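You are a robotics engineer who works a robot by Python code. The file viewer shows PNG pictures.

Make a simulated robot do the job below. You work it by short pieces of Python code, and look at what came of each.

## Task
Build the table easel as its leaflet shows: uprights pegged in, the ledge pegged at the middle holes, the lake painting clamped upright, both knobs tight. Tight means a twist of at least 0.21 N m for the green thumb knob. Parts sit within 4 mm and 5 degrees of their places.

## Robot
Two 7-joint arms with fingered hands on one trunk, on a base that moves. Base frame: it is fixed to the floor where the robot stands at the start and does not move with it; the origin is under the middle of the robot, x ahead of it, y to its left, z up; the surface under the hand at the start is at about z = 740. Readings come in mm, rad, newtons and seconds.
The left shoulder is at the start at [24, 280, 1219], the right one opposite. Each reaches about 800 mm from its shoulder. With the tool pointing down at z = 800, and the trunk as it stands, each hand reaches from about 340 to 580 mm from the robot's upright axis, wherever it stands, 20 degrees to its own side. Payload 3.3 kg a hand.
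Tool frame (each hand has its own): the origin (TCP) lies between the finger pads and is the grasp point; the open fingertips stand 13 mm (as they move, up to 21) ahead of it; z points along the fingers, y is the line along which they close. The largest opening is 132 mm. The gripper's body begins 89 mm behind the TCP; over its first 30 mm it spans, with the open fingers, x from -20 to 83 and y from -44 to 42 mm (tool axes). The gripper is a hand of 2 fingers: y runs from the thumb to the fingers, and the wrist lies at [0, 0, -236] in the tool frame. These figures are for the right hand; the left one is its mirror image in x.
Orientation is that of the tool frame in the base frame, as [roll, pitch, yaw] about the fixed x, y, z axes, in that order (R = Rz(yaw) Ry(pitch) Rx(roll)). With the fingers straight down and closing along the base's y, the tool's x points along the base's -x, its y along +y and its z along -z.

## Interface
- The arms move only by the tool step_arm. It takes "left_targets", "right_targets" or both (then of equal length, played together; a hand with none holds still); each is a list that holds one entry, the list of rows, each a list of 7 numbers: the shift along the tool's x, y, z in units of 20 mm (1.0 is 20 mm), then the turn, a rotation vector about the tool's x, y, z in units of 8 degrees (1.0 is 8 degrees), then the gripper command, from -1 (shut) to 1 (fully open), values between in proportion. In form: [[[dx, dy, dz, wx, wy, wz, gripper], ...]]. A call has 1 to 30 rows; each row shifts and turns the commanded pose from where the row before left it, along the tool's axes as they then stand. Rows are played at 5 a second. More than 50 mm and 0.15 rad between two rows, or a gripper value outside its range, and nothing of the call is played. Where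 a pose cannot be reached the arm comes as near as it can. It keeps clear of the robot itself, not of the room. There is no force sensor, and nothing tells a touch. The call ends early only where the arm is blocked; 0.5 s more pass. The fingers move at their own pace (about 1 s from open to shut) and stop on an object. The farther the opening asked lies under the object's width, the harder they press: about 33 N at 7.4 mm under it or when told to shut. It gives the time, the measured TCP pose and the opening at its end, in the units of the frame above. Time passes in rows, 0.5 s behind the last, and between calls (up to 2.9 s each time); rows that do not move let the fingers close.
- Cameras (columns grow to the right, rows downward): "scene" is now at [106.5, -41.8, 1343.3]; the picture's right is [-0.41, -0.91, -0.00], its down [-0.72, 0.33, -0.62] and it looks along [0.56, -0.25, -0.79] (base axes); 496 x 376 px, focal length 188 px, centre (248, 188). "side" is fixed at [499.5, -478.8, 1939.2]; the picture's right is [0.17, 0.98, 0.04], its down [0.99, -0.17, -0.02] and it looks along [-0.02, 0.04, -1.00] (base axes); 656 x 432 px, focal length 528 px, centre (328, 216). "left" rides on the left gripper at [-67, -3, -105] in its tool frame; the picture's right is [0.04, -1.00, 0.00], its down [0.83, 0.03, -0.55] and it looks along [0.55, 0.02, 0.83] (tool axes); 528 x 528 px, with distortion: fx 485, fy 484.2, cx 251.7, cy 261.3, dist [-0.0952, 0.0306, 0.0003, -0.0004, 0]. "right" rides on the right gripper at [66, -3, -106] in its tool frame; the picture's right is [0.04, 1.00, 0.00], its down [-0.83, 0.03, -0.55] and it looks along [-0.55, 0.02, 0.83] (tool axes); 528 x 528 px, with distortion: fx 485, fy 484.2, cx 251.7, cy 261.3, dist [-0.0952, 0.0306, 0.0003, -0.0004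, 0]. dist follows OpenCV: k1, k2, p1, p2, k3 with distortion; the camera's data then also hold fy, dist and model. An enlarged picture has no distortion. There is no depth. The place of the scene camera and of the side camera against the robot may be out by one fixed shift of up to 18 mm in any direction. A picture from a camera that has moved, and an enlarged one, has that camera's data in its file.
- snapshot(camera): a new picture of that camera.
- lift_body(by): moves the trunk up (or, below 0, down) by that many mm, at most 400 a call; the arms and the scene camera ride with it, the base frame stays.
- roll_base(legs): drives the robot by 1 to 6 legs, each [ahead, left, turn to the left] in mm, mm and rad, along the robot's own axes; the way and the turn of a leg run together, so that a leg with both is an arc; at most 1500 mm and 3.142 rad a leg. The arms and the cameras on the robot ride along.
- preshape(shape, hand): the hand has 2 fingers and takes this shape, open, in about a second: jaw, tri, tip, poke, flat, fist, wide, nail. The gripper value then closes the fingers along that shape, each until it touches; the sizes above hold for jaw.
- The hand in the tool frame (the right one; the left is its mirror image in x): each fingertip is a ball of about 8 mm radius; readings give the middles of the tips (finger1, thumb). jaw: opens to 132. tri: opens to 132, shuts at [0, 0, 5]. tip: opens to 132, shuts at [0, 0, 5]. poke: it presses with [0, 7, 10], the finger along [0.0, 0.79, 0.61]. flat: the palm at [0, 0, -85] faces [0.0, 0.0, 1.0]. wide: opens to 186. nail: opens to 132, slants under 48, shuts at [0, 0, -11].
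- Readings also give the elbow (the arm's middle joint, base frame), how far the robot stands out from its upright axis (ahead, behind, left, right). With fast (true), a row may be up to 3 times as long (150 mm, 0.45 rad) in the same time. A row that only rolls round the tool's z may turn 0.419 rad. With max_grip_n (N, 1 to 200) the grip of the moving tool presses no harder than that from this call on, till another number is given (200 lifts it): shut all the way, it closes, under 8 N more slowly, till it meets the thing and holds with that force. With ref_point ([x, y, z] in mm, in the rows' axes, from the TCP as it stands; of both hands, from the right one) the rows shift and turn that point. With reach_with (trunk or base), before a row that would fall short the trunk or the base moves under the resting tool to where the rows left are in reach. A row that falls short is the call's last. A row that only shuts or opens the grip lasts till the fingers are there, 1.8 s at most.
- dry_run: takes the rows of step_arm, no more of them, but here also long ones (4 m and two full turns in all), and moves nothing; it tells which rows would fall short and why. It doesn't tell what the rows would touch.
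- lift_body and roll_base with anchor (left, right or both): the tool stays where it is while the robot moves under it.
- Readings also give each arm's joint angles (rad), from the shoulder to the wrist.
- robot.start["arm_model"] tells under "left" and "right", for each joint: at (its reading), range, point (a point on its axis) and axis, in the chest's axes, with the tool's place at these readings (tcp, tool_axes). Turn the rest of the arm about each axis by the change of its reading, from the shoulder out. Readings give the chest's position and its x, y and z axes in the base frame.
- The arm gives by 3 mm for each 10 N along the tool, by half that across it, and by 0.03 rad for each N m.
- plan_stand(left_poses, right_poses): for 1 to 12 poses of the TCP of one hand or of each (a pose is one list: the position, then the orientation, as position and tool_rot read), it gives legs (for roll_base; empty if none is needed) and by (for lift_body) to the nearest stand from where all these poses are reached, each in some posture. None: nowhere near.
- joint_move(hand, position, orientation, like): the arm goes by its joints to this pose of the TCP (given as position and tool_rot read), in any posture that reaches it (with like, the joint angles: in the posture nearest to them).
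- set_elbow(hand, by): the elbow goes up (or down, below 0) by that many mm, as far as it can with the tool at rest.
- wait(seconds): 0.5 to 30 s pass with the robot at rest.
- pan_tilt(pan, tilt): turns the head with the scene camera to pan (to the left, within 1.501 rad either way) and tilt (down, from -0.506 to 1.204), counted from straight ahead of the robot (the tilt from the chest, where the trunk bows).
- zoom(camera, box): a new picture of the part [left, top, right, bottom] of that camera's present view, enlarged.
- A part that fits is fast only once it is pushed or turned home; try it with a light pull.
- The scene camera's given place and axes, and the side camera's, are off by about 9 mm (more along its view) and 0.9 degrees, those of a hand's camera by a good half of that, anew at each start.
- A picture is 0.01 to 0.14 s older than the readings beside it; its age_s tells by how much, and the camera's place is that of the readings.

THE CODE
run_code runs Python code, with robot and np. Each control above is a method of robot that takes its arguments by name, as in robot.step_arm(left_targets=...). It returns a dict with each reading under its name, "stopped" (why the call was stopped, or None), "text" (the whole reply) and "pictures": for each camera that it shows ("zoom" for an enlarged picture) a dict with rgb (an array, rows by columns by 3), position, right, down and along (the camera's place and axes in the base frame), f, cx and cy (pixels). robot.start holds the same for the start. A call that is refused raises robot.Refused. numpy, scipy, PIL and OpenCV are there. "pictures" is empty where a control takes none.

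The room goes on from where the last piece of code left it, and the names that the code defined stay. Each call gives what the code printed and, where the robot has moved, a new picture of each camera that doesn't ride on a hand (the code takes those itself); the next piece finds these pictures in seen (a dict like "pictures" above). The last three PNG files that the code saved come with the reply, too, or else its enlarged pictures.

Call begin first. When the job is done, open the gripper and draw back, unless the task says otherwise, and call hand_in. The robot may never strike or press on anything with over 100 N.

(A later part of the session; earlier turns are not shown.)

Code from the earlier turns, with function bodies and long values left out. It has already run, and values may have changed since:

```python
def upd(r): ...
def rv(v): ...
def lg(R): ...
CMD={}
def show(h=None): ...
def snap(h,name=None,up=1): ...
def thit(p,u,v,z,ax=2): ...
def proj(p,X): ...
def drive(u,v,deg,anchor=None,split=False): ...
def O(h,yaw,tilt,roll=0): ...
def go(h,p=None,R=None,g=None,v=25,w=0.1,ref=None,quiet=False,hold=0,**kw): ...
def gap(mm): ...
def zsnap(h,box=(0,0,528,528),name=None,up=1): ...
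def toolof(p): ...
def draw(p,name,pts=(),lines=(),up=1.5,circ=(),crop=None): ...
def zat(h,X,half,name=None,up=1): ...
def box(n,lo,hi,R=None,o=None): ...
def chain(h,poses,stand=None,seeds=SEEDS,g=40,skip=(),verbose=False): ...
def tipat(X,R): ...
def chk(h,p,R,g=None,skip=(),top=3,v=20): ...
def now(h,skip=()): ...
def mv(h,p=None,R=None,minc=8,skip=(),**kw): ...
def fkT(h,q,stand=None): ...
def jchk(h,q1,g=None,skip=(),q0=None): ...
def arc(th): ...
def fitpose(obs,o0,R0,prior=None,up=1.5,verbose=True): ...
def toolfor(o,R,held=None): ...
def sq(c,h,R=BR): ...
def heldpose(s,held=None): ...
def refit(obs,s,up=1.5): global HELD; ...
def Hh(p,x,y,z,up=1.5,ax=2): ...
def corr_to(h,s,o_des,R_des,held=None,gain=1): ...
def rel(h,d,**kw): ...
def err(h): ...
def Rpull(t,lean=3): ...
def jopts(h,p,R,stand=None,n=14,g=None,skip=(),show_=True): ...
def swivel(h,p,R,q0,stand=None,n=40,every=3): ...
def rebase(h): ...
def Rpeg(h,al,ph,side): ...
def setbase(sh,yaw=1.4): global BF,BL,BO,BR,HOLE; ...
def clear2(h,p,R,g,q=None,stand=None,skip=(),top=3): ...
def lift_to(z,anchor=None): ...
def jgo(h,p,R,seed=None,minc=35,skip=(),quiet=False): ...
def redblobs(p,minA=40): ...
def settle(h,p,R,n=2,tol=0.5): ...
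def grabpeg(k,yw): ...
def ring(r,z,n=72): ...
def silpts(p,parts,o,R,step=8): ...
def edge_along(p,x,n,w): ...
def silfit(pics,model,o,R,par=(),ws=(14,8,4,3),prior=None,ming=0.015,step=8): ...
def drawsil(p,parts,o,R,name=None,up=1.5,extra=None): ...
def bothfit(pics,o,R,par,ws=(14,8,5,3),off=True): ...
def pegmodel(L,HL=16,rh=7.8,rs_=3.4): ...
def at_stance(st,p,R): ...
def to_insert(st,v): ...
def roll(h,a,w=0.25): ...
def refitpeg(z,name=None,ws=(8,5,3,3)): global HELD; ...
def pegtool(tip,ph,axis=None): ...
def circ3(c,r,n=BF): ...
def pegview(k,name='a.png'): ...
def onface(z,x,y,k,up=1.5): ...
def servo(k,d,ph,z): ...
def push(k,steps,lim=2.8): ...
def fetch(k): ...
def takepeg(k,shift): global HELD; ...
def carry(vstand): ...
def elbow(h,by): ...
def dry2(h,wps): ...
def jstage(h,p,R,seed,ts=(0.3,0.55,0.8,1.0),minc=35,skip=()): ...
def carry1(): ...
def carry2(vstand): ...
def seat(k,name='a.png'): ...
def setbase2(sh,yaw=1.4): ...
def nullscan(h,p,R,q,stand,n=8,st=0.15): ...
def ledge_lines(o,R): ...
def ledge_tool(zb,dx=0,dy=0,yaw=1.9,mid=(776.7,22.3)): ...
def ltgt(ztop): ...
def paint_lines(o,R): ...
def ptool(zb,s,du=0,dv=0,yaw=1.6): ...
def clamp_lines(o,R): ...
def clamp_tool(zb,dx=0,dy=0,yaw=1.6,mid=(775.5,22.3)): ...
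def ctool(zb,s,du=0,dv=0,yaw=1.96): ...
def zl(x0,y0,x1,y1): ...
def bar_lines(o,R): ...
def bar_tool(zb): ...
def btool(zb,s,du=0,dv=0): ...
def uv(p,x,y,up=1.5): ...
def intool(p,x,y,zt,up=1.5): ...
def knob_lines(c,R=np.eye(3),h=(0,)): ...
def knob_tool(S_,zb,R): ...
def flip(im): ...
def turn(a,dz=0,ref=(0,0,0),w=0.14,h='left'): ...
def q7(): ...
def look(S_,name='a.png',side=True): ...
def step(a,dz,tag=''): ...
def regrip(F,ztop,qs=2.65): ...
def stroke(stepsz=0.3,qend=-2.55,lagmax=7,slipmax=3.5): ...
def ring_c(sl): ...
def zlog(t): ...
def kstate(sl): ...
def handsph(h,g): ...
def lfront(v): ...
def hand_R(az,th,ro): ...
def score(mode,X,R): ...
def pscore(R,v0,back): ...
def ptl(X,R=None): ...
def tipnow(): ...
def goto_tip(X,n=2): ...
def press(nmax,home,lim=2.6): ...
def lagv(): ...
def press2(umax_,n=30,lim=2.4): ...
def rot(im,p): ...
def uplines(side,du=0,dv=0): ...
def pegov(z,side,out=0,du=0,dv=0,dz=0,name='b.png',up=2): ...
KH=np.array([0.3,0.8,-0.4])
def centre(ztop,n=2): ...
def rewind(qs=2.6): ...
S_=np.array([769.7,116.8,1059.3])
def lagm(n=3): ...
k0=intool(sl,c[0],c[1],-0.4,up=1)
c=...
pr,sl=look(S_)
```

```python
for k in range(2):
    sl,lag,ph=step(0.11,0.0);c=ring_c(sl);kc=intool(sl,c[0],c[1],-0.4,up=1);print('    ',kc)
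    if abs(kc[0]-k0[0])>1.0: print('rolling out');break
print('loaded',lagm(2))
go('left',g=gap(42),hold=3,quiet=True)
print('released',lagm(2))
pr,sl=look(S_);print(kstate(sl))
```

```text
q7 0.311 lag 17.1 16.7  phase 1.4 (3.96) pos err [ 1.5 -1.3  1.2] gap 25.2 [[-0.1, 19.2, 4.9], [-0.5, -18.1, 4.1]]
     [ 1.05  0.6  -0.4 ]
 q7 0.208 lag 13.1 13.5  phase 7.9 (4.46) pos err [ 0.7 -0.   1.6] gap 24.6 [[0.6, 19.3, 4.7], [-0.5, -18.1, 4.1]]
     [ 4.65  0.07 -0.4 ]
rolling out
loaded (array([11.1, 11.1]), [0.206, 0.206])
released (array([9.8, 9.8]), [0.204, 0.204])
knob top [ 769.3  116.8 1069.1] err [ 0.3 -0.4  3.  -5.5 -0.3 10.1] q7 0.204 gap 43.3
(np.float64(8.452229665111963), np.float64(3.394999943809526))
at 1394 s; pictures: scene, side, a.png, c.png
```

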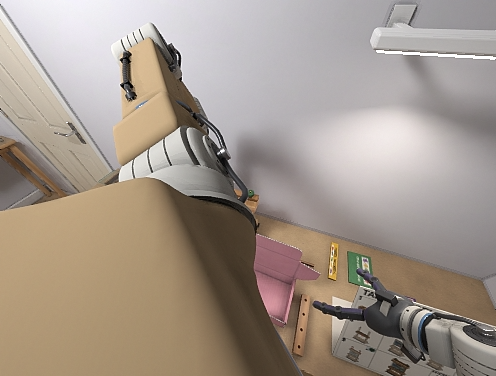

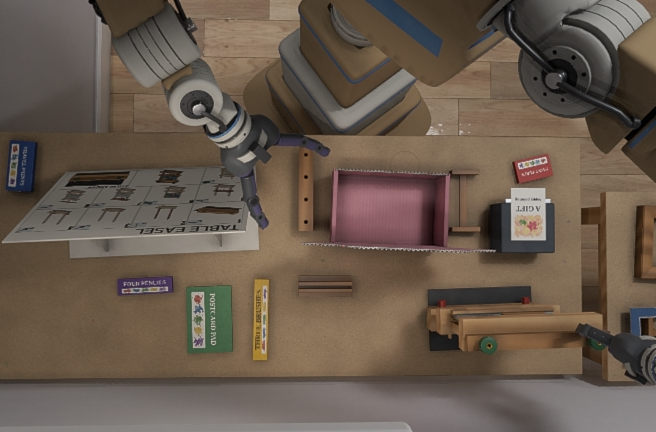

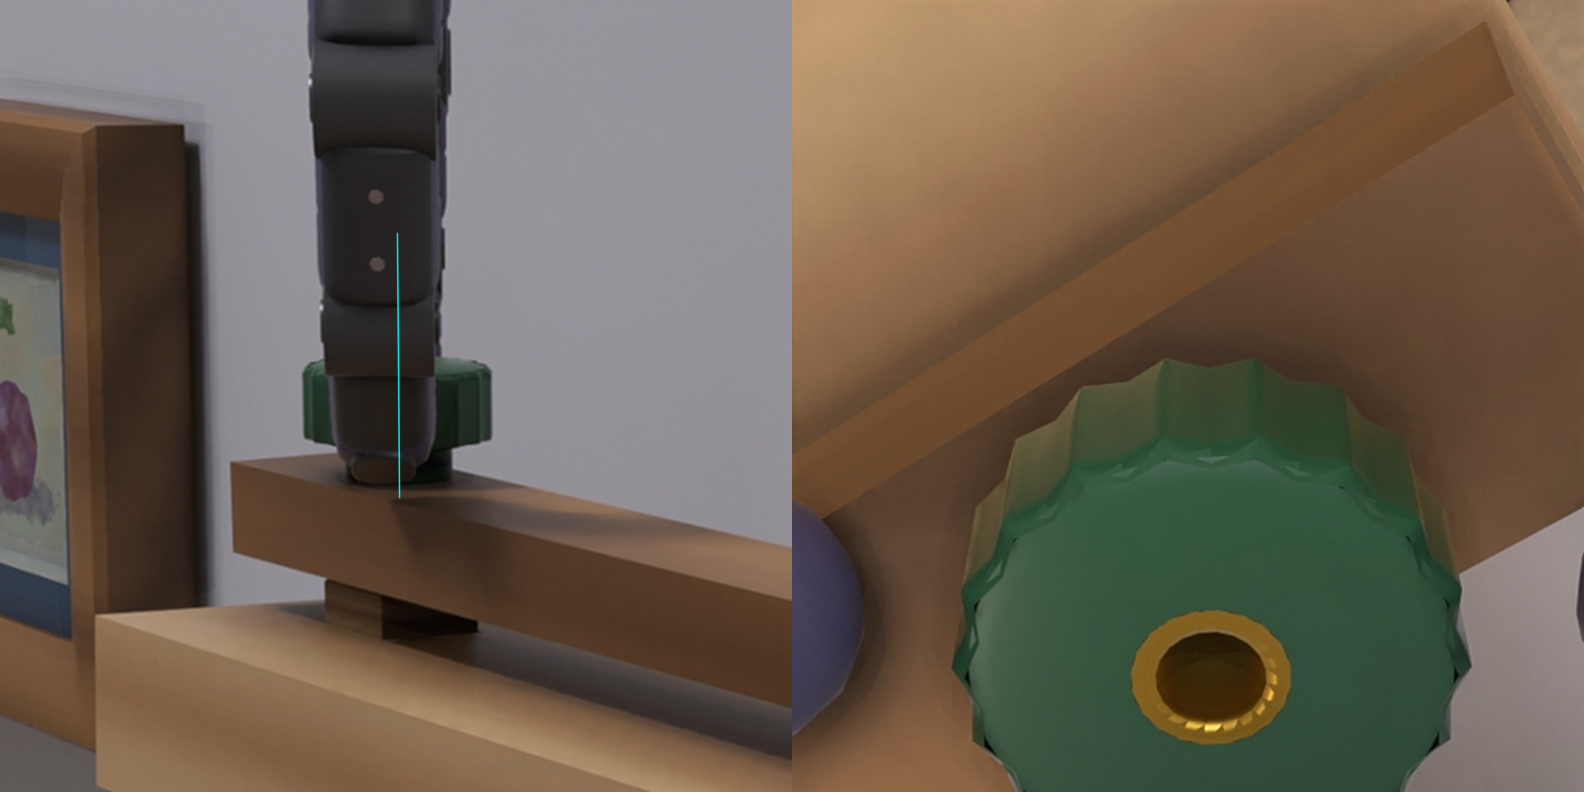

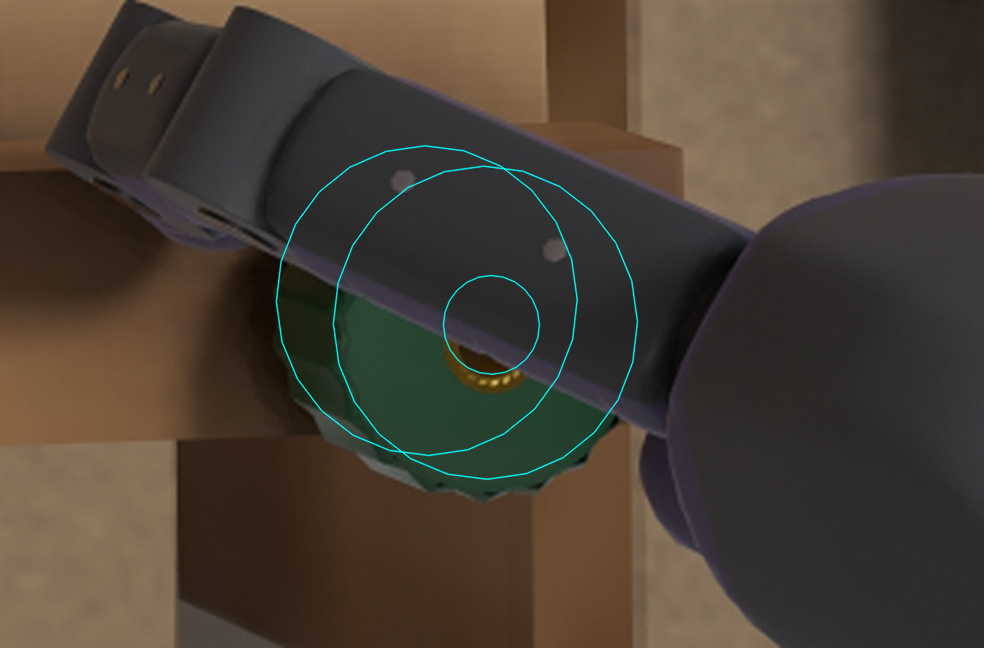

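```python
turn(-(2.2-q7())*1.1,ref=KH);centre(1068.4,3);print(q7(),np.round(CMD['left'][1][:,1],2))
print('free',lagm(2))
go('left',g=-1,hold=5,max_grip_n=28,quiet=True)
print('closed',lagm(1))
sl=zlog('held');c=ring_c(sl);k0=intool(sl,c[0],c[1],-0.4,up=1);print(k0,kstate(sl))
for k in range(3):
    sl,lag,ph=step(0.08,0.0);c=ring_c(sl);kc=intool(sl,c[0],c[1],-0.4,up=1);print('    ',kc)
    if abs(kc[0]-k0[0])>0.7: print('rolling out');break
print('loaded',lagm(2))
go('left',g=gap(42),hold=3,quiet=True)
print('released',lagm(2))
pr,sl=look(S_);print(kstate(sl))
```

```text
centre [ 1.8 -0.2 -1.1]
  centre [-0.5  0.7  0.5]
  centre [-0.6 -0.5 -0.2]
2.171 [ 1.    0.09 -0.  ]
free (array([4.5, 4.5]), [2.171, 2.171])
closed (array([7.6]), [2.175])
held cmd z 1065.5  read z 1067.7 1067.9 ring px [269.2 431.8] gap 26.5
[-0.21  0.86 -0.4 ] (np.float64(3.2442076790286336), np.float64(5.204336439591353))
 q7 2.107 lag 11.5 11.8  phase 7.6 (5.88) pos err [2.6 1.4 2.5] gap 26.9 [[0.3, 20.2, 3.9], [-0.5, -18.8, 4.4]]
     [-1.07  0.93 -0.4 ]
rolling out
loaded (array([10. , 10.1]), [2.107, 2.107])
released (array([4.9, 4.9]), [2.101, 2.101])
knob top [ 771.7  117.5 1067.8] err [ 2.8 -0.6  2.2 -7.  -2.7  4.5] q7 2.101 gap 42.5
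(np.float64(8.13396491181425), np.float64(4.876151077946709))
at 1407 s; pictures: scene, side, a.png, c.png
```

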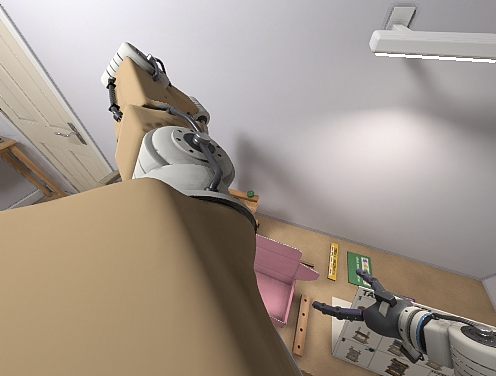

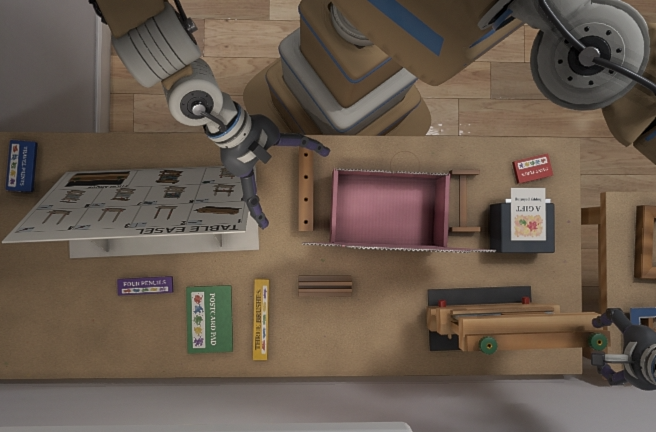

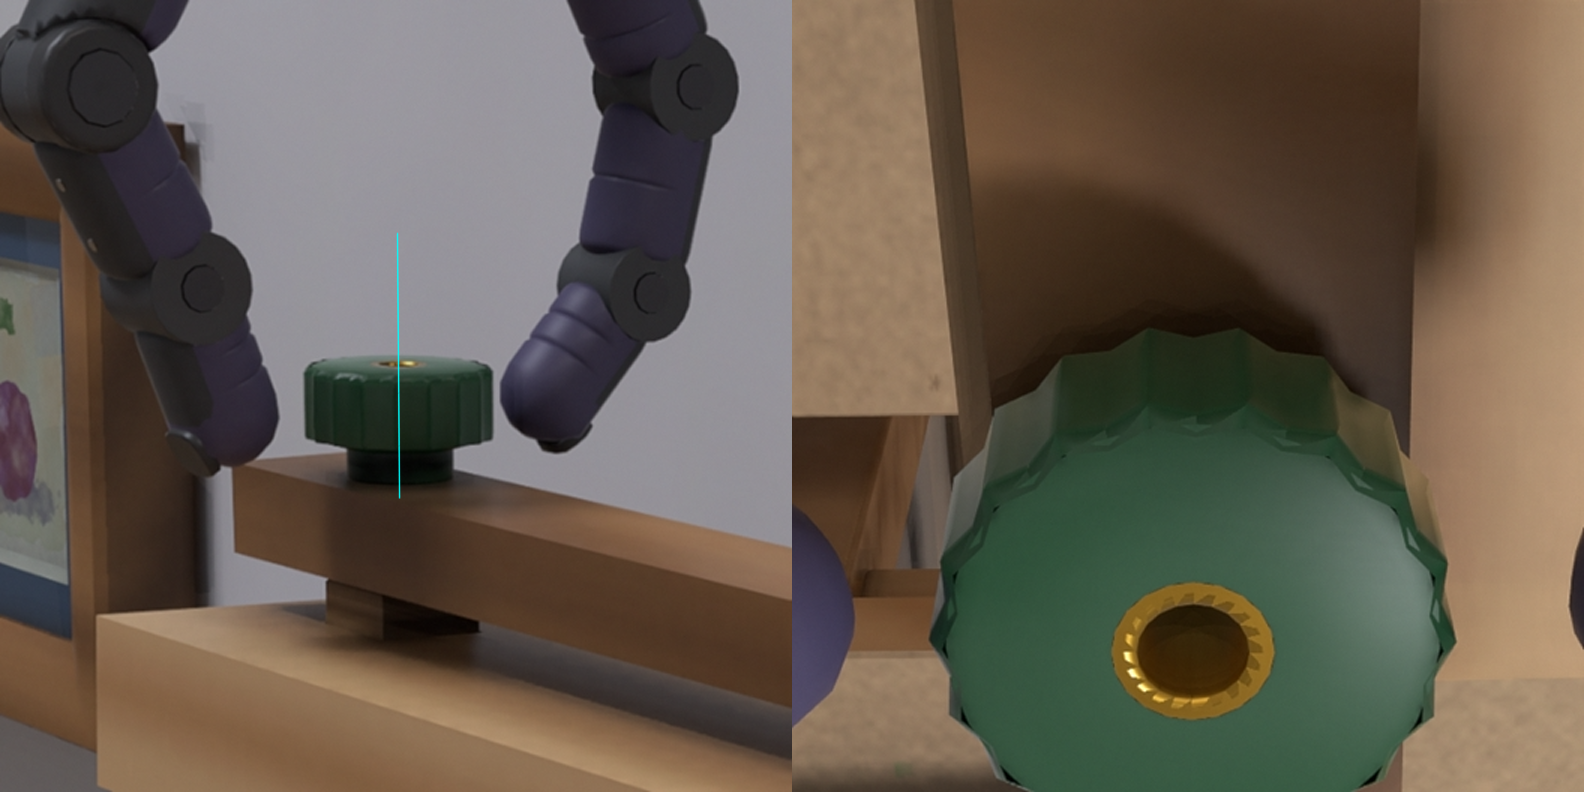

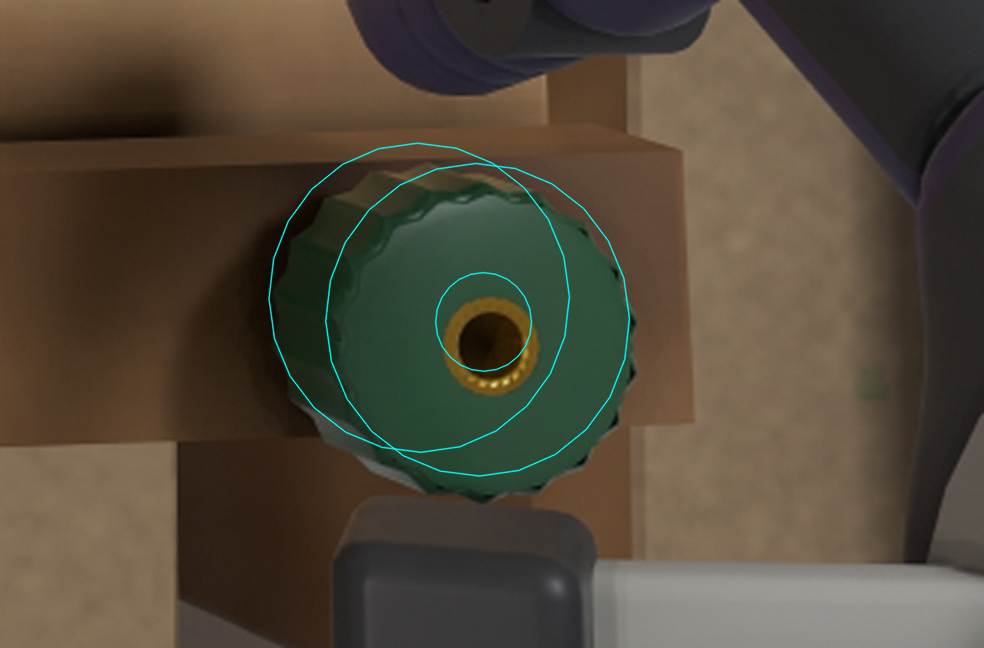

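```python
turn(0.07,ref=KH);KH=np.array([0.45,0.8,-0.4]);centre(1068.4,3)
sl=zsnap('left',(170,110,350,290));print('open phase',kstate(sl),'free',lagm(1))
go('left',g=-1,hold=5,max_grip_n=26,quiet=True)
sl=zlog('held');c=ring_c(sl);k0=intool(sl,c[0],c[1],-0.4,up=1);print(k0,kstate(sl))
for k in range(5):
    sl,lag,ph=step(0.07,0.0);c=ring_c(sl);kc=intool(sl,c[0],c[1],-0.4,up=1);print('    ',kc)
    if abs(kc[0]-0.3)>1.3: print('rolling out');break
print('loaded',lagm(1))
go('left',g=gap(42),hold=3,quiet=True)
print('released',lagm(2))
pr,sl=look(S_,side=False);print(kstate(sl))
```

```text
centre [0.5 0.8 0.8]
  centre [ 0.3 -0.8  0.5]
  centre [ 0.2 -0.8 -0.1]
open phase (np.float64(-7.660148058636882), np.float64(3.228108561344436)) free (array([2.3]), [2.035])
held cmd z 1066.3  read z 1068.3 1068.3 ring px [258.9 445.6] gap 24.1
[ 1.15  1.76 -0.4 ] (np.float64(-7.390829474241482), np.float64(4.8994811264725096))
 q7 1.981 lag 8.5 7.9  phase -3.9 (4.75) pos err [0.4 0.1 2. ] gap 24.0 [[0.3, 21.5, 4.6], [0.3, -17.7, 4.4]]
     [ 0.49  1.71 -0.4 ]
 q7 1.920 lag 11.5 11.5  phase -0.4 (4.41) pos err [0.4 0.  2.1] gap 23.9 [[0.3, 21.5, 4.6], [0.3, -17.7, 4.4]]
     [ 0.51  1.59 -0.4 ]
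 q7 1.855 lag 12.5 12.6  phase 3.3 (3.93) pos err [2.3 1.7 1.6] gap 23.8 [[0.3, 21.5, 4.6], [0.3, -17.7, 4.4]]
     [-0.14  1.48 -0.4 ]
 q7 1.798 lag 15.5 15.6  phase 6.8 (3.90) pos err [2.9 1.3 1.7] gap 23.6 [[-0.1, 19.7, 4.9], [0.3, -17.7, 4.4]]
     [ 0.16  1.44 -0.4 ]
 q7 1.735 lag 17.5 18.4  phase -9.6 (3.36) pos err [2.8 1.7 1.9] gap 23.8 [[0.3, 20.6, 5.8], [0.3, -17.7, 4.4]]
     [-0.27  1.47 -0.4 ]
loaded (array([19.7]), [1.737])
released (array([8.9, 8.9]), [1.726, 1.726])
knob top [ 771.4  118.8 1069.1] err [ 2.1  1.7  2.1 -3.9  1.   8.5] q7 1.726 gap 43.4
(np.float64(-8.324656646733203), np.float64(2.606279232089373))
at 1419 s; pictures: scene, side, a.png
```

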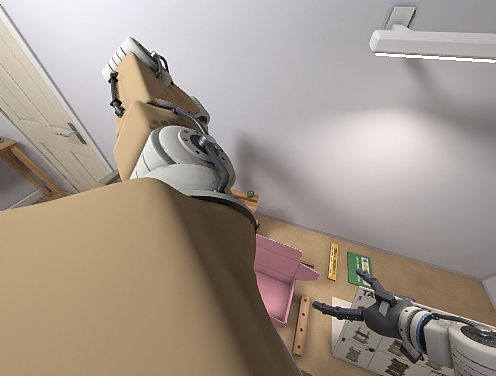

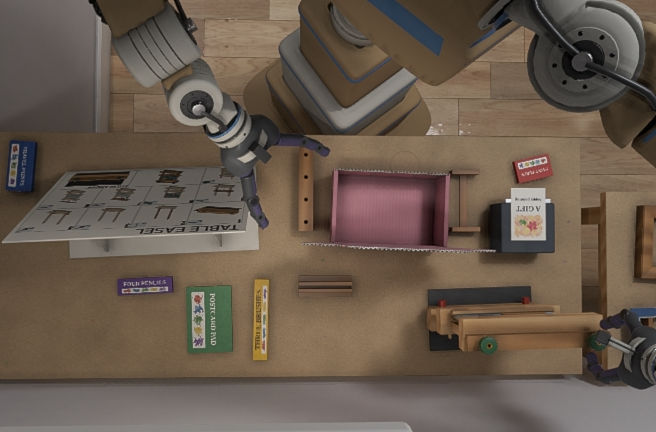

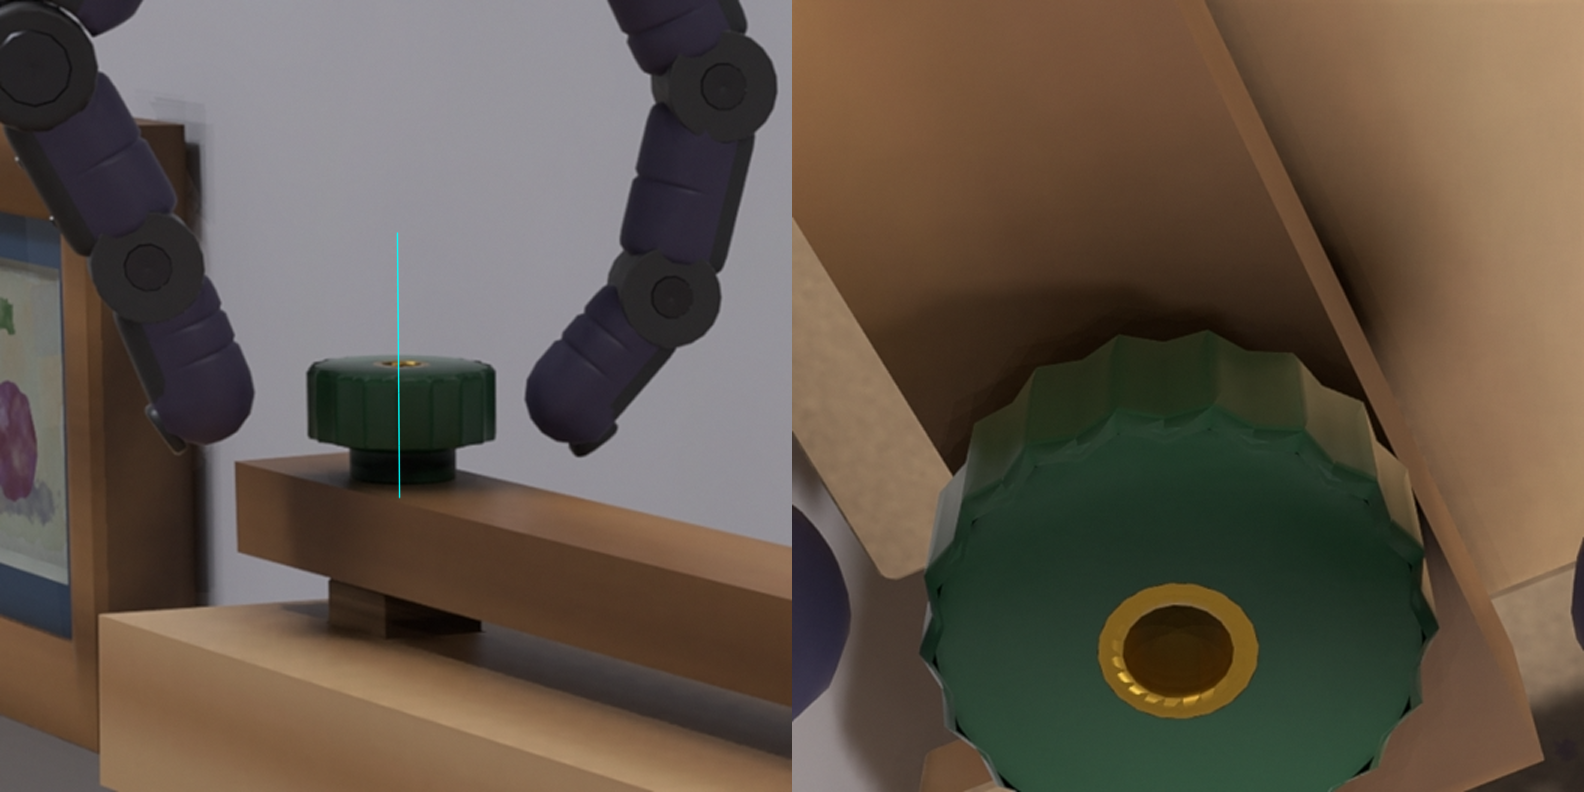

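```python
rel('left',[0,0,45],v=10)
box('knobL',[755,101,1049],[787,133,1069])
SR=np.array([776.1,-73.2,1068.5])
ss=zat('side',SR,18);draw(ss,'c.png',lines=knob_lines(SR),up=1.5)
Rk=O('left',90,0)
print(np.round(Rk,2),np.round(CMD['left'][1],2))
print(dry2('left',[(SR+[0,0,45],Rk)]),chk('left',SR+[0,0,45],Rk))
```

```text
left [ 769.53  116.29 1113.3 ] z [-0.0, -0.0, -1.0] y [0.92, -0.39, 0.0] gap 43.4  err [ 0.57 -0.77  2.01] rot(mrad) [-2.99  0.64  8.52] 
   q [0.84, 2.01, -1.67, 1.48, -0.8, 0.36, 1.69] elb [ 589.05  104.26 1536.  ]
robot [ 176.52 -271.16  -53.48] chest z 1472.9 t 1420.5 stopped None
[[-0. -1.  0.]
 [-1.  0.  0.]
 [ 0.  0. -1.]] [[ 0.4   0.92  0.  ]
 [ 0.92 -0.4  -0.  ]
 [ 0.   -0.   -1.  ]]
every row is in reach [(29, 'knobL', 'tip'), (33, 'knobR', 'tip'), (43, 'stL', 'tip')]
at 1420 s; pictures: scene, side, c.png
```

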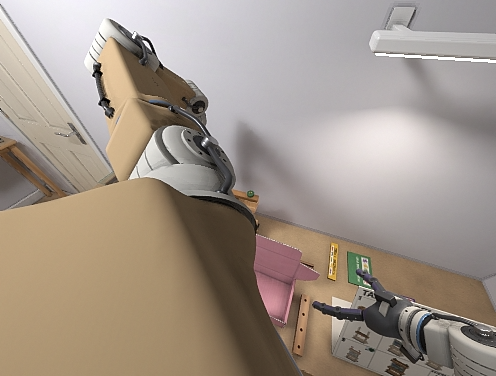

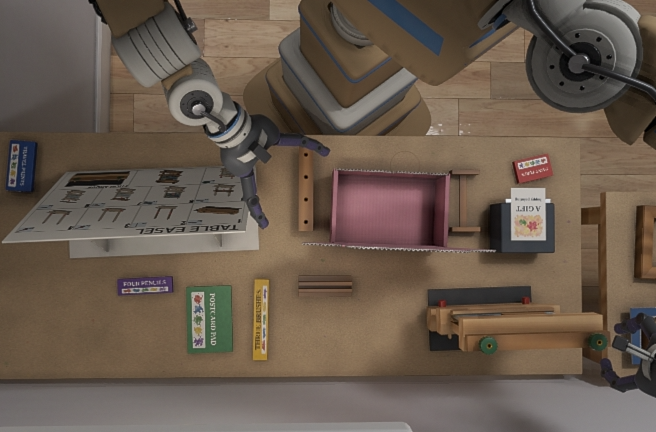

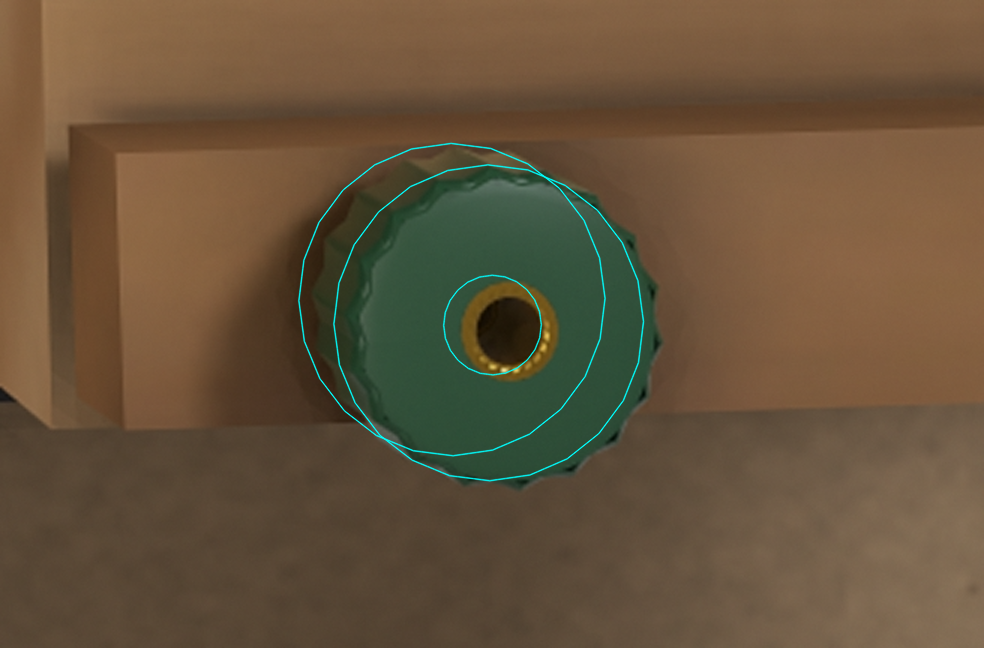

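```python
SR=thit(*uv(ss,509.5,330.5,1.5),1068.5);print(SR);S_=np.r_[SR[:2],1059.3]
Rk=O('left',90,0)@rv([0,0,-0.17])
mv('left',SR+[0,0,45],Rk,v=25)
mv('left',SR+[0,0,14]-Rk@KH,Rk,v=10,skip=('knobR','stR'))
sl=zsnap('left',(170,110,350,290),'b.png',1.5)
tp,tR=toolof(sl);print(tp,proj(sl,SR))
```

```text
[ 776.66  -71.56 1068.5 ]
left [ 779.7   -72.22 1116.9 ] z [0.0, -0.01, -1.0] y [-0.98, -0.17, -0.0] gap 43.4  err [ 3.04 -0.66  3.4 ] rot(mrad) [-5.81 -1.61  4.47] 
   q [0.41, 1.8, -0.91, 1.78, -1.04, 0.11, -0.38] elb [ 644.21   53.9  1522.4 ]
robot [ 176.52 -271.16  -53.48] chest z 1472.2 t 1426.1 stopped None
   path [(29, 'knobL', 'tip'), (33, 'knobR', 'tip'), (43, 'stL', 'tip')] now [(36, 'knobR', 'tip'), (50, 'stR', 'tip'), (55, 'bar', 'tip')]
left [ 780.48  -72.08 1084.2 ] z [0.0, -0.01, -1.0] y [-0.98, -0.18, -0.0] gap 43.4  err [ 3.11 -1.11  2.1 ] rot(mrad) [-5.81 -1.62  6.47] 
   q [0.37, 1.74, -0.95, 1.73, -0.98, 0.07, -0.39] elb [ 650.31   46.12 1503.4 ]
robot [ 176.52 -271.16  -53.48] chest z 1472.2 t 1427.2 stopped None
   path [(23, 'bar', 'tip'), (38, 'upR', 'tip'), (43, 'clamp', 'tip')] now [(24, 'bar', 'tip'), (41, 'upR', 'tip'), (45, 'clamp', 'tip')]
[ 780.58  -71.54 1084.78] [[235.2  331.37]]
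at 1427 s; pictures: scene, side, b.png
```

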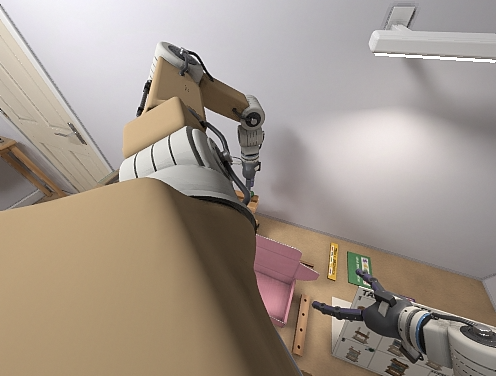

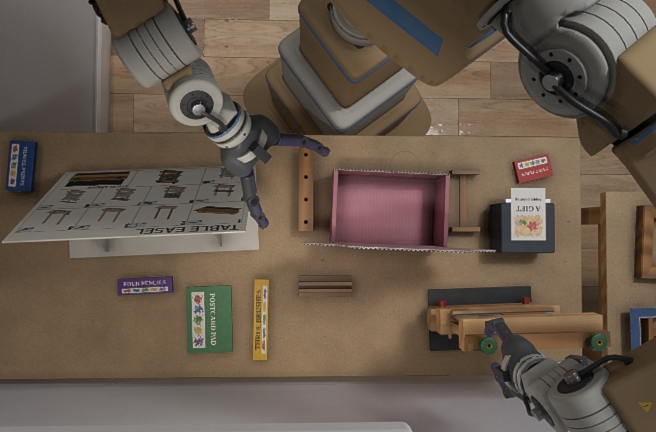

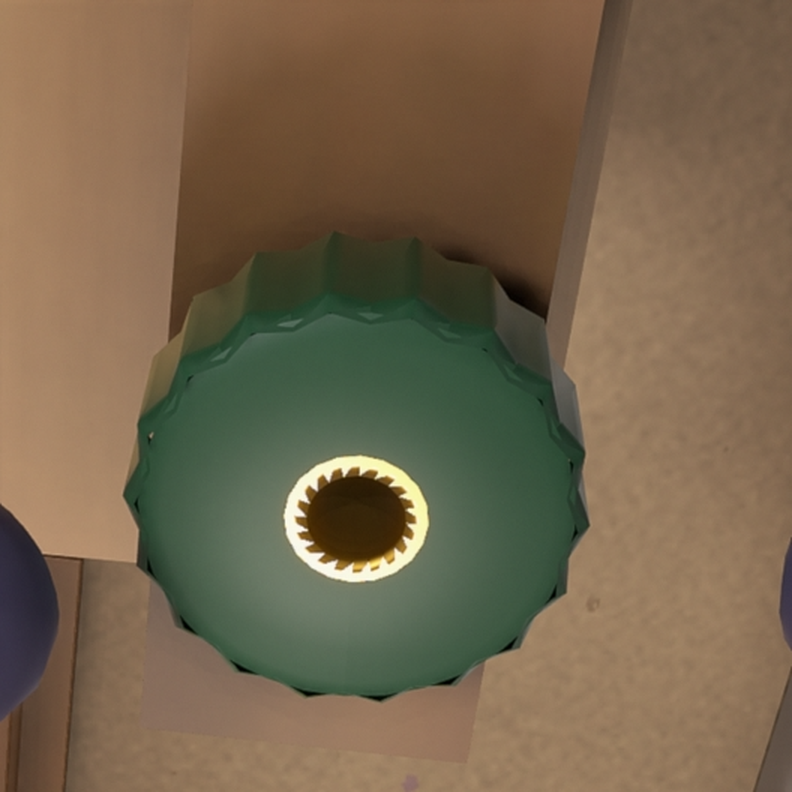

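```python
X=thit(*uv(sl,356.5,518.5,1.5),1068.5);d=X-(tp+tR@KH);print(X,d)
rel('left',[d[0],d[1],-3],v=3,quiet=True);rel('left',[0,0,d[2]+3.3],v=5,quiet=True)
centre(1068.4,4)
pr,sl=look(S_,side=False);print(kstate(sl))
```

```text
[ 777.09  -73.03 1068.5 ] [ -2.78  -0.91 -16.68]
  centre [ 0.9  1.  -1.4]
  centre [-0.3 -0.2  0.5]
knob top [ 776.7  -72.2 1067.7] err [ 1.7 -0.5  2.9 -5.8 -1.6  6.5] q7 -0.398 gap 43.4
(np.float64(3.643892449024049), np.float64(2.900394020036583))
at 1429 s; pictures: scene, side, a.png
```

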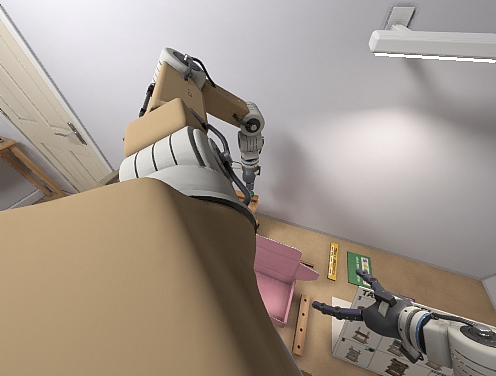

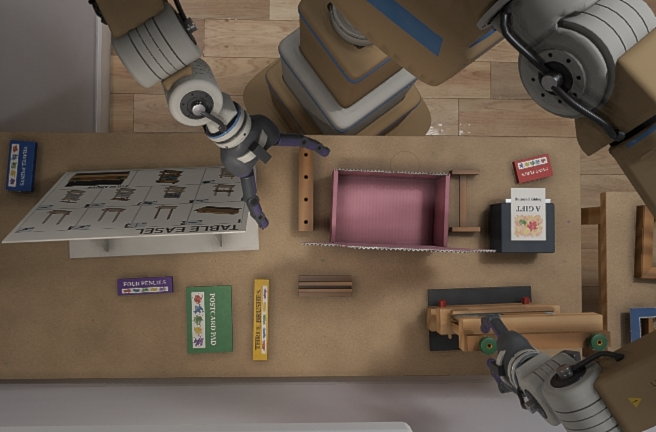

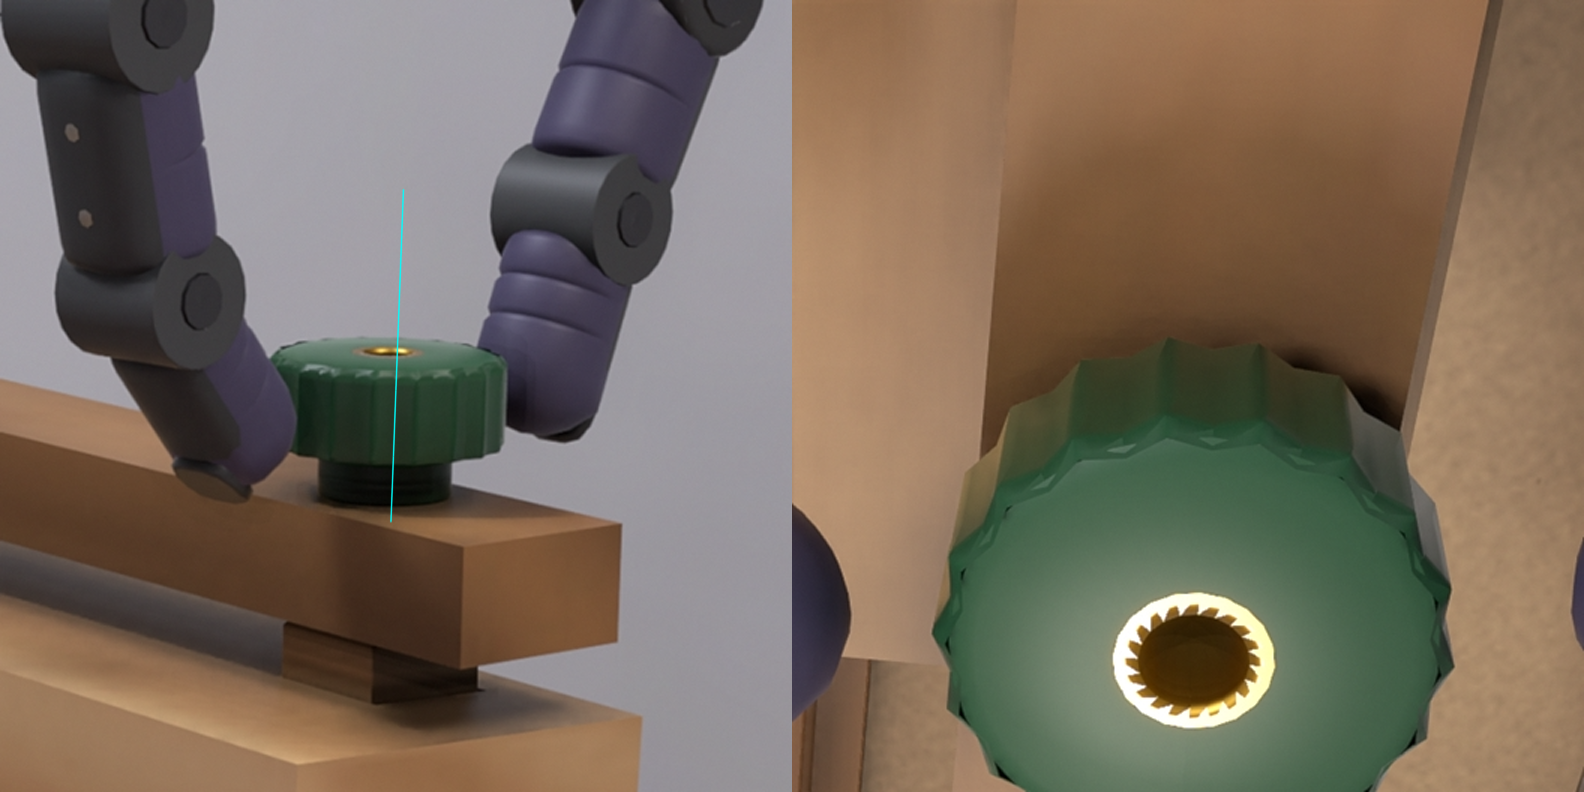

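```python
turn(0.15,ref=KH);centre(1068.4,2)
sl=zsnap('left',(170,110,350,290));print('open phase',kstate(sl),'free',lagm(1))
go('left',g=-1,hold=5,max_grip_n=26,quiet=True)
sl=zlog('held');c=ring_c(sl);k0=intool(sl,c[0],c[1],-0.4,up=1);print(k0,kstate(sl))
for k in range(4):
    sl,lag,ph=step(0.07,0.0);c=ring_c(sl);kc=intool(sl,c[0],c[1],-0.4,up=1);print('    ',kc)
    if abs(kc[0]-0.3)>1.3: print('rolling out');break
print('loaded',lagm(1))
go('left',g=gap(42),hold=3,quiet=True)
print('released',lagm(2))
pr,sl=look(S_,side=False);print(kstate(sl))
```

```text
centre [-0.3 -1.2  0.3]
  centre [-0.2 -0.1  0.6]
open phase (np.float64(-7.520926311856339), np.float64(3.7027138338888266)) free (array([9.4]), [-0.543])
held cmd z 1064.9  read z 1067.0 1066.9 ring px [279.3 446.2] gap 26.3
[ 1.26  0.04 -0.4 ] (np.float64(-6.992753593403371), np.float64(4.243886053921455))
 q7 -0.613 lag 8.5 8.6  phase -3.2 (4.16) pos err [ 1.3 -0.7  2.4] gap 26.1 [[0.0, 18.3, 4.5], [-0.7, -20.0, 4.1]]
     [ 1.13 -0.03 -0.4 ]
 q7 -0.677 lag 11.5 12.1  phase 0.3 (3.94) pos err [1.6 0.2 3.2] gap 26.0 [[0.0, 18.3, 4.5], [-0.7, -20.0, 4.1]]
     [ 0.76 -0.1  -0.4 ]
 q7 -0.745 lag 16.5 16.9  phase 3.8 (3.72) pos err [ 3.4 -0.7  2.8] gap 25.5 [[0.3, 19.5, 4.7], [-0.3, -19.3, 4.3]]
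     [-0.21 -0.09 -0.4 ]
 q7 -0.817 lag 11.5 11.4  phase 6.9 (3.71) pos err [ 2.4 -1.9  2.1] gap 25.5 [[-0.6, 19.0, 3.8], [-0.3, -19.3, 4.3]]
     [-0.65 -0.01 -0.4 ]
loaded (array([13.2]), [-0.817])
released (array([4.6, 4.6]), [-0.827, -0.827])
knob top [ 776.7  -71.9 1068.3] err [ 1.5  1.1  2.6 -5.8 -2.2  4.5] q7 -0.827 gap 41.3
(np.float64(7.995799400719172), np.float64(3.322927944895583))
at 1440 s; pictures: scene, side, a.png
```

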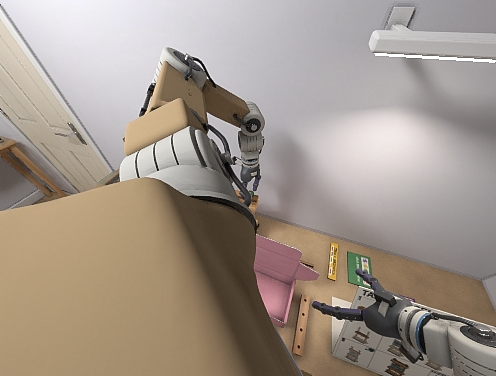

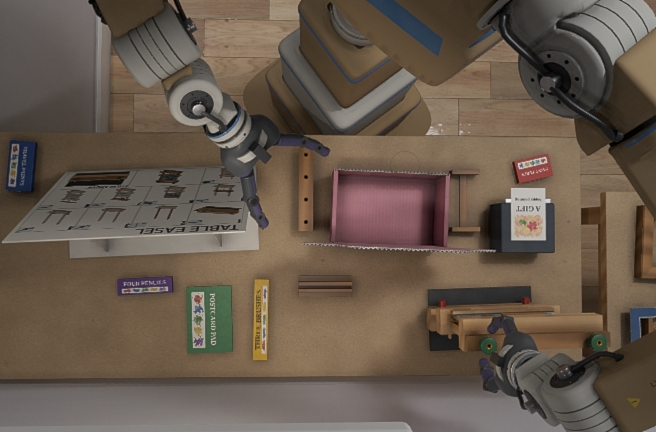

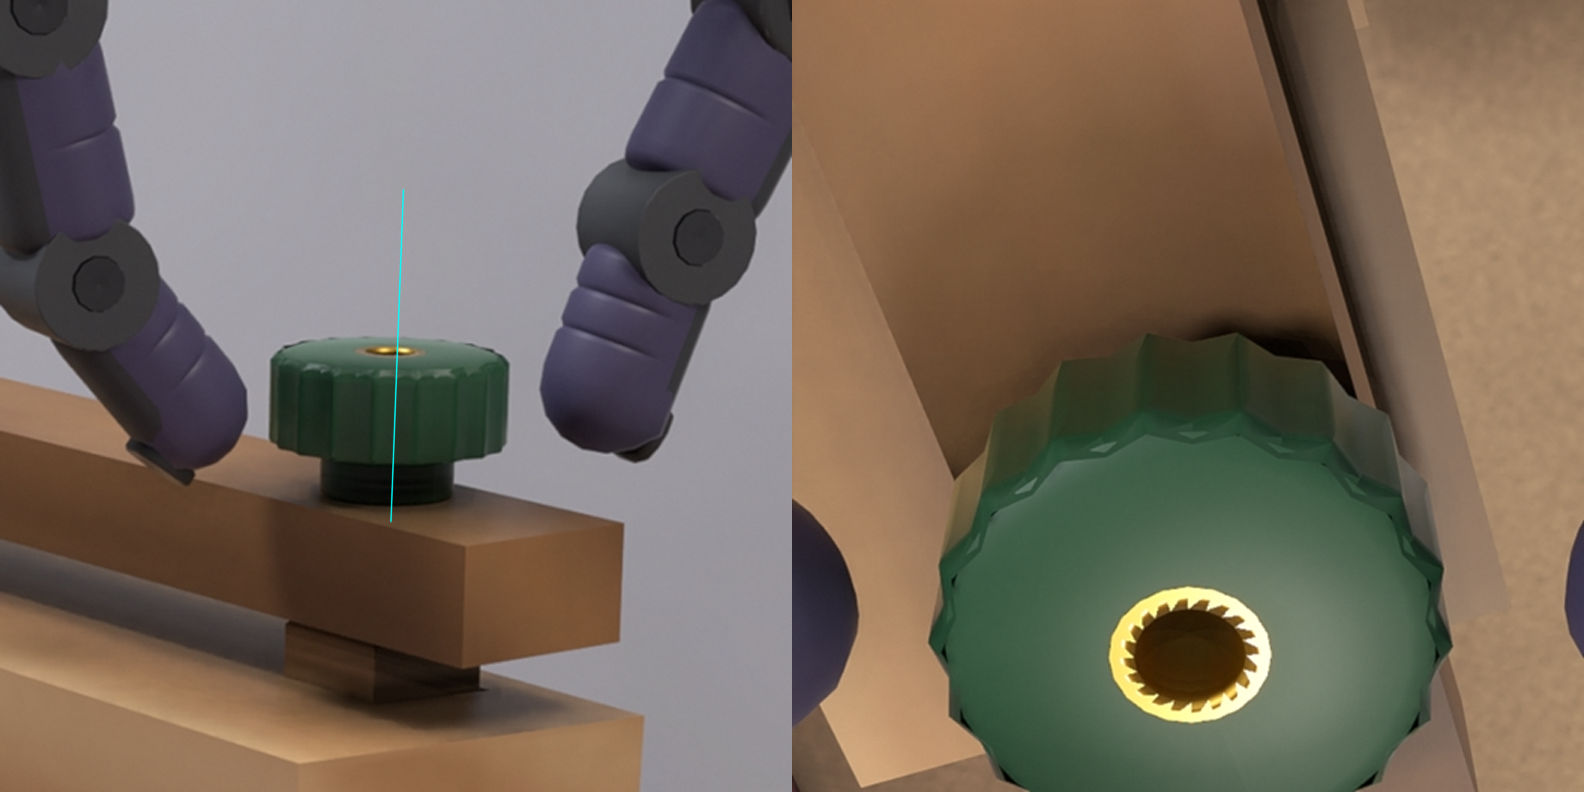

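```python
rel('left',[0,0,60],v=15)
mv('right',[230,-700,1330],O('right',180,-12))
R=O('left',180,0)
print(dry2('left',[([740,-120,1165],R)]))
mv('left',[740,-120,1165],R)
z=zsnap('side',(420,255,620,387),'a.png',1.6)
```

```text
left [ 776.83  -72.11 1128.  ] z [0.0, -0.01, -1.0] y [-0.97, 0.25, -0.01] gap 41.3  err [1.65 0.26 3.05] rot(mrad) [-6.26 -4.13  4.48] 
   q [0.38, 1.84, -0.87, 1.82, -1.04, 0.13, -0.78] elb [ 643.78   53.42 1534.3 ]
robot [ 176.52 -271.16  -53.48] chest z 1472.7 t 1441.1 stopped None
right [ 224.78 -698.98 1330.  ] z [0.21, 0.0, -0.98] y [0.0, 1.0, 0.0] gap 132.2  err [-5.22  1.02  0.  ] rot(mrad) [ 4.48 -2.57 -3.96] 
   q [2.27, 0.68, -1.88, 2.03, -1.25, 0.46, 0.47] elb [ -50.3  -703.16 1623.8 ]
robot [ 176.52 -271.16  -53.48] chest z 1472.7 t 1445.4 stopped None
   path [(112, 'leaflet', 'tip'), (168, 'lid', 'tip'), (209, 'leafrib2', 'tip')] now [(347, 'wallR', 'forearm'), (477, 'leaflet', 'tip'), (482, 'lamp', 'block')]
every row is in reach
left [ 741.73 -119.25 1168.5 ] z [0.01, -0.0, -1.0] y [0.0, -1.0, 0.0] gap 41.3  err [1.73 0.75 3.5 ] rot(mrad) [-2.59 -6.    1.67] 
   q [0.4, 1.82, -0.64, 2.03, -1.26, 0.1, 1.28] elb [ 640.76   50.36 1534.7 ]
robot [ 176.52 -271.16  -53.48] chest z 1472.6 t 1449.5 stopped None
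   path [(46, 'knobR', 'tip'), (57, 'stR', 'tip'), (65, 'bar', 'tip')] now [(89, 'knobR', 'tip'), (102, 'stR', 'tip'), (108, 'bar', 'tip')]
at 1449 s; pictures: scene, side, a.png
```

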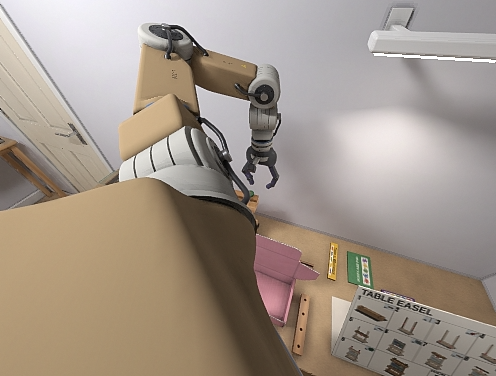

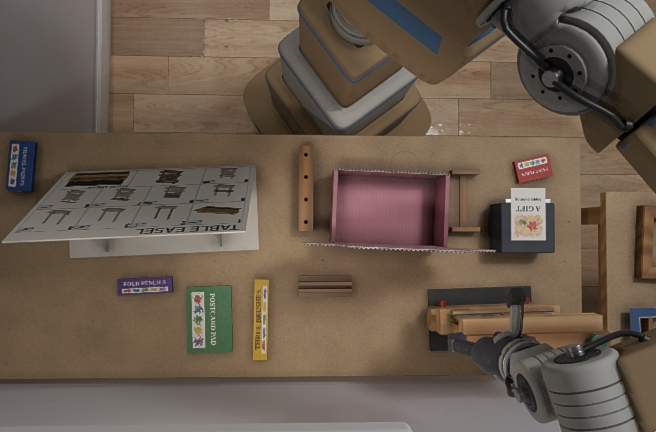

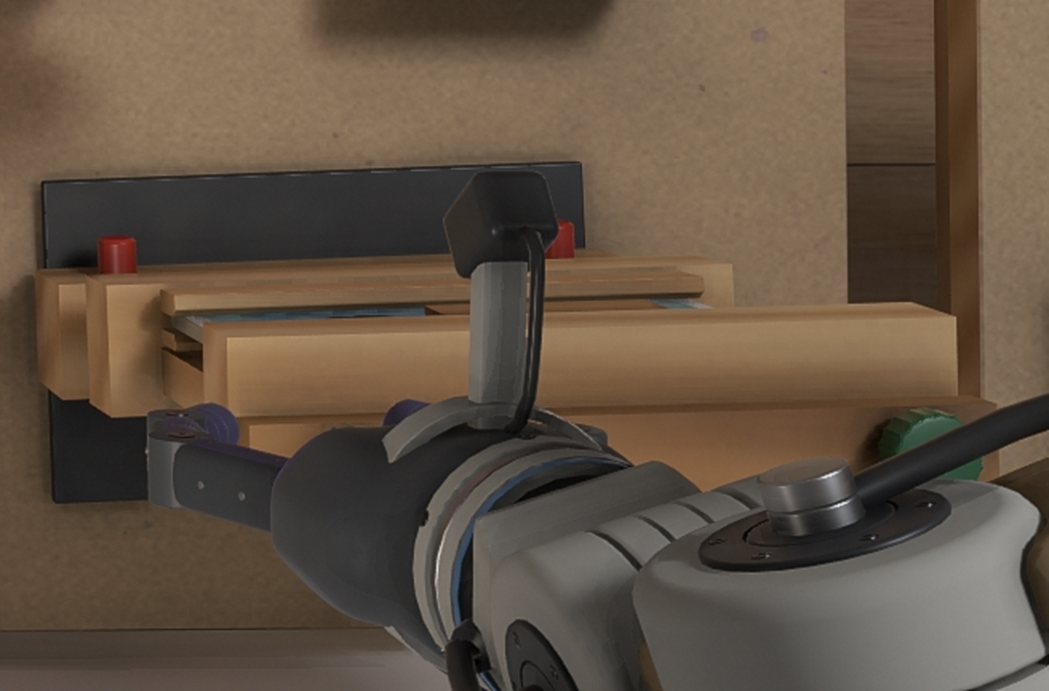

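```python
drive(172,-205,-42);drive(174,-133,-29)
rebase('left');rebase('right');show('left');print(now('left'),now('right'))
z=zsnap('side',(420,255,620,387),'a.png',1.6)
print(dry2('left',[ptl([640,170,1200])]),chk('left',*ptl([640,170,1200])))
```

```text
left [ 626.58  240.92 1168.1 ] z [0.01, -0.0, -1.0] y [0.41, -0.91, 0.0] gap 41.3  err [-0.31  0.3  -0.03] rot(mrad) [-0.44 -0.1   0.59] 
   q [0.4, 1.82, -0.64, 2.03, -1.26, 0.1, 1.28] elb [ 466.48  358.54 1535.5 ]
robot [ 173.5  -131.75  -28.72] chest z 1471.5 t 1453.1 stopped None
[(162, 'knobL', 'tip'), (169, 'bar', 'tip'), (171, 'clamp', 'tip')] [(314, 'lamp', 'block'), (350, 'leaflet', 'tip'), (377, 'lid', 'tip')]
every row is in reach [(153, 'knobL', 'tip'), (164, 'bar', 'tip'), (169, 'clamp', 'tip')]
at 1453 s; pictures: scene, side, a.png
```

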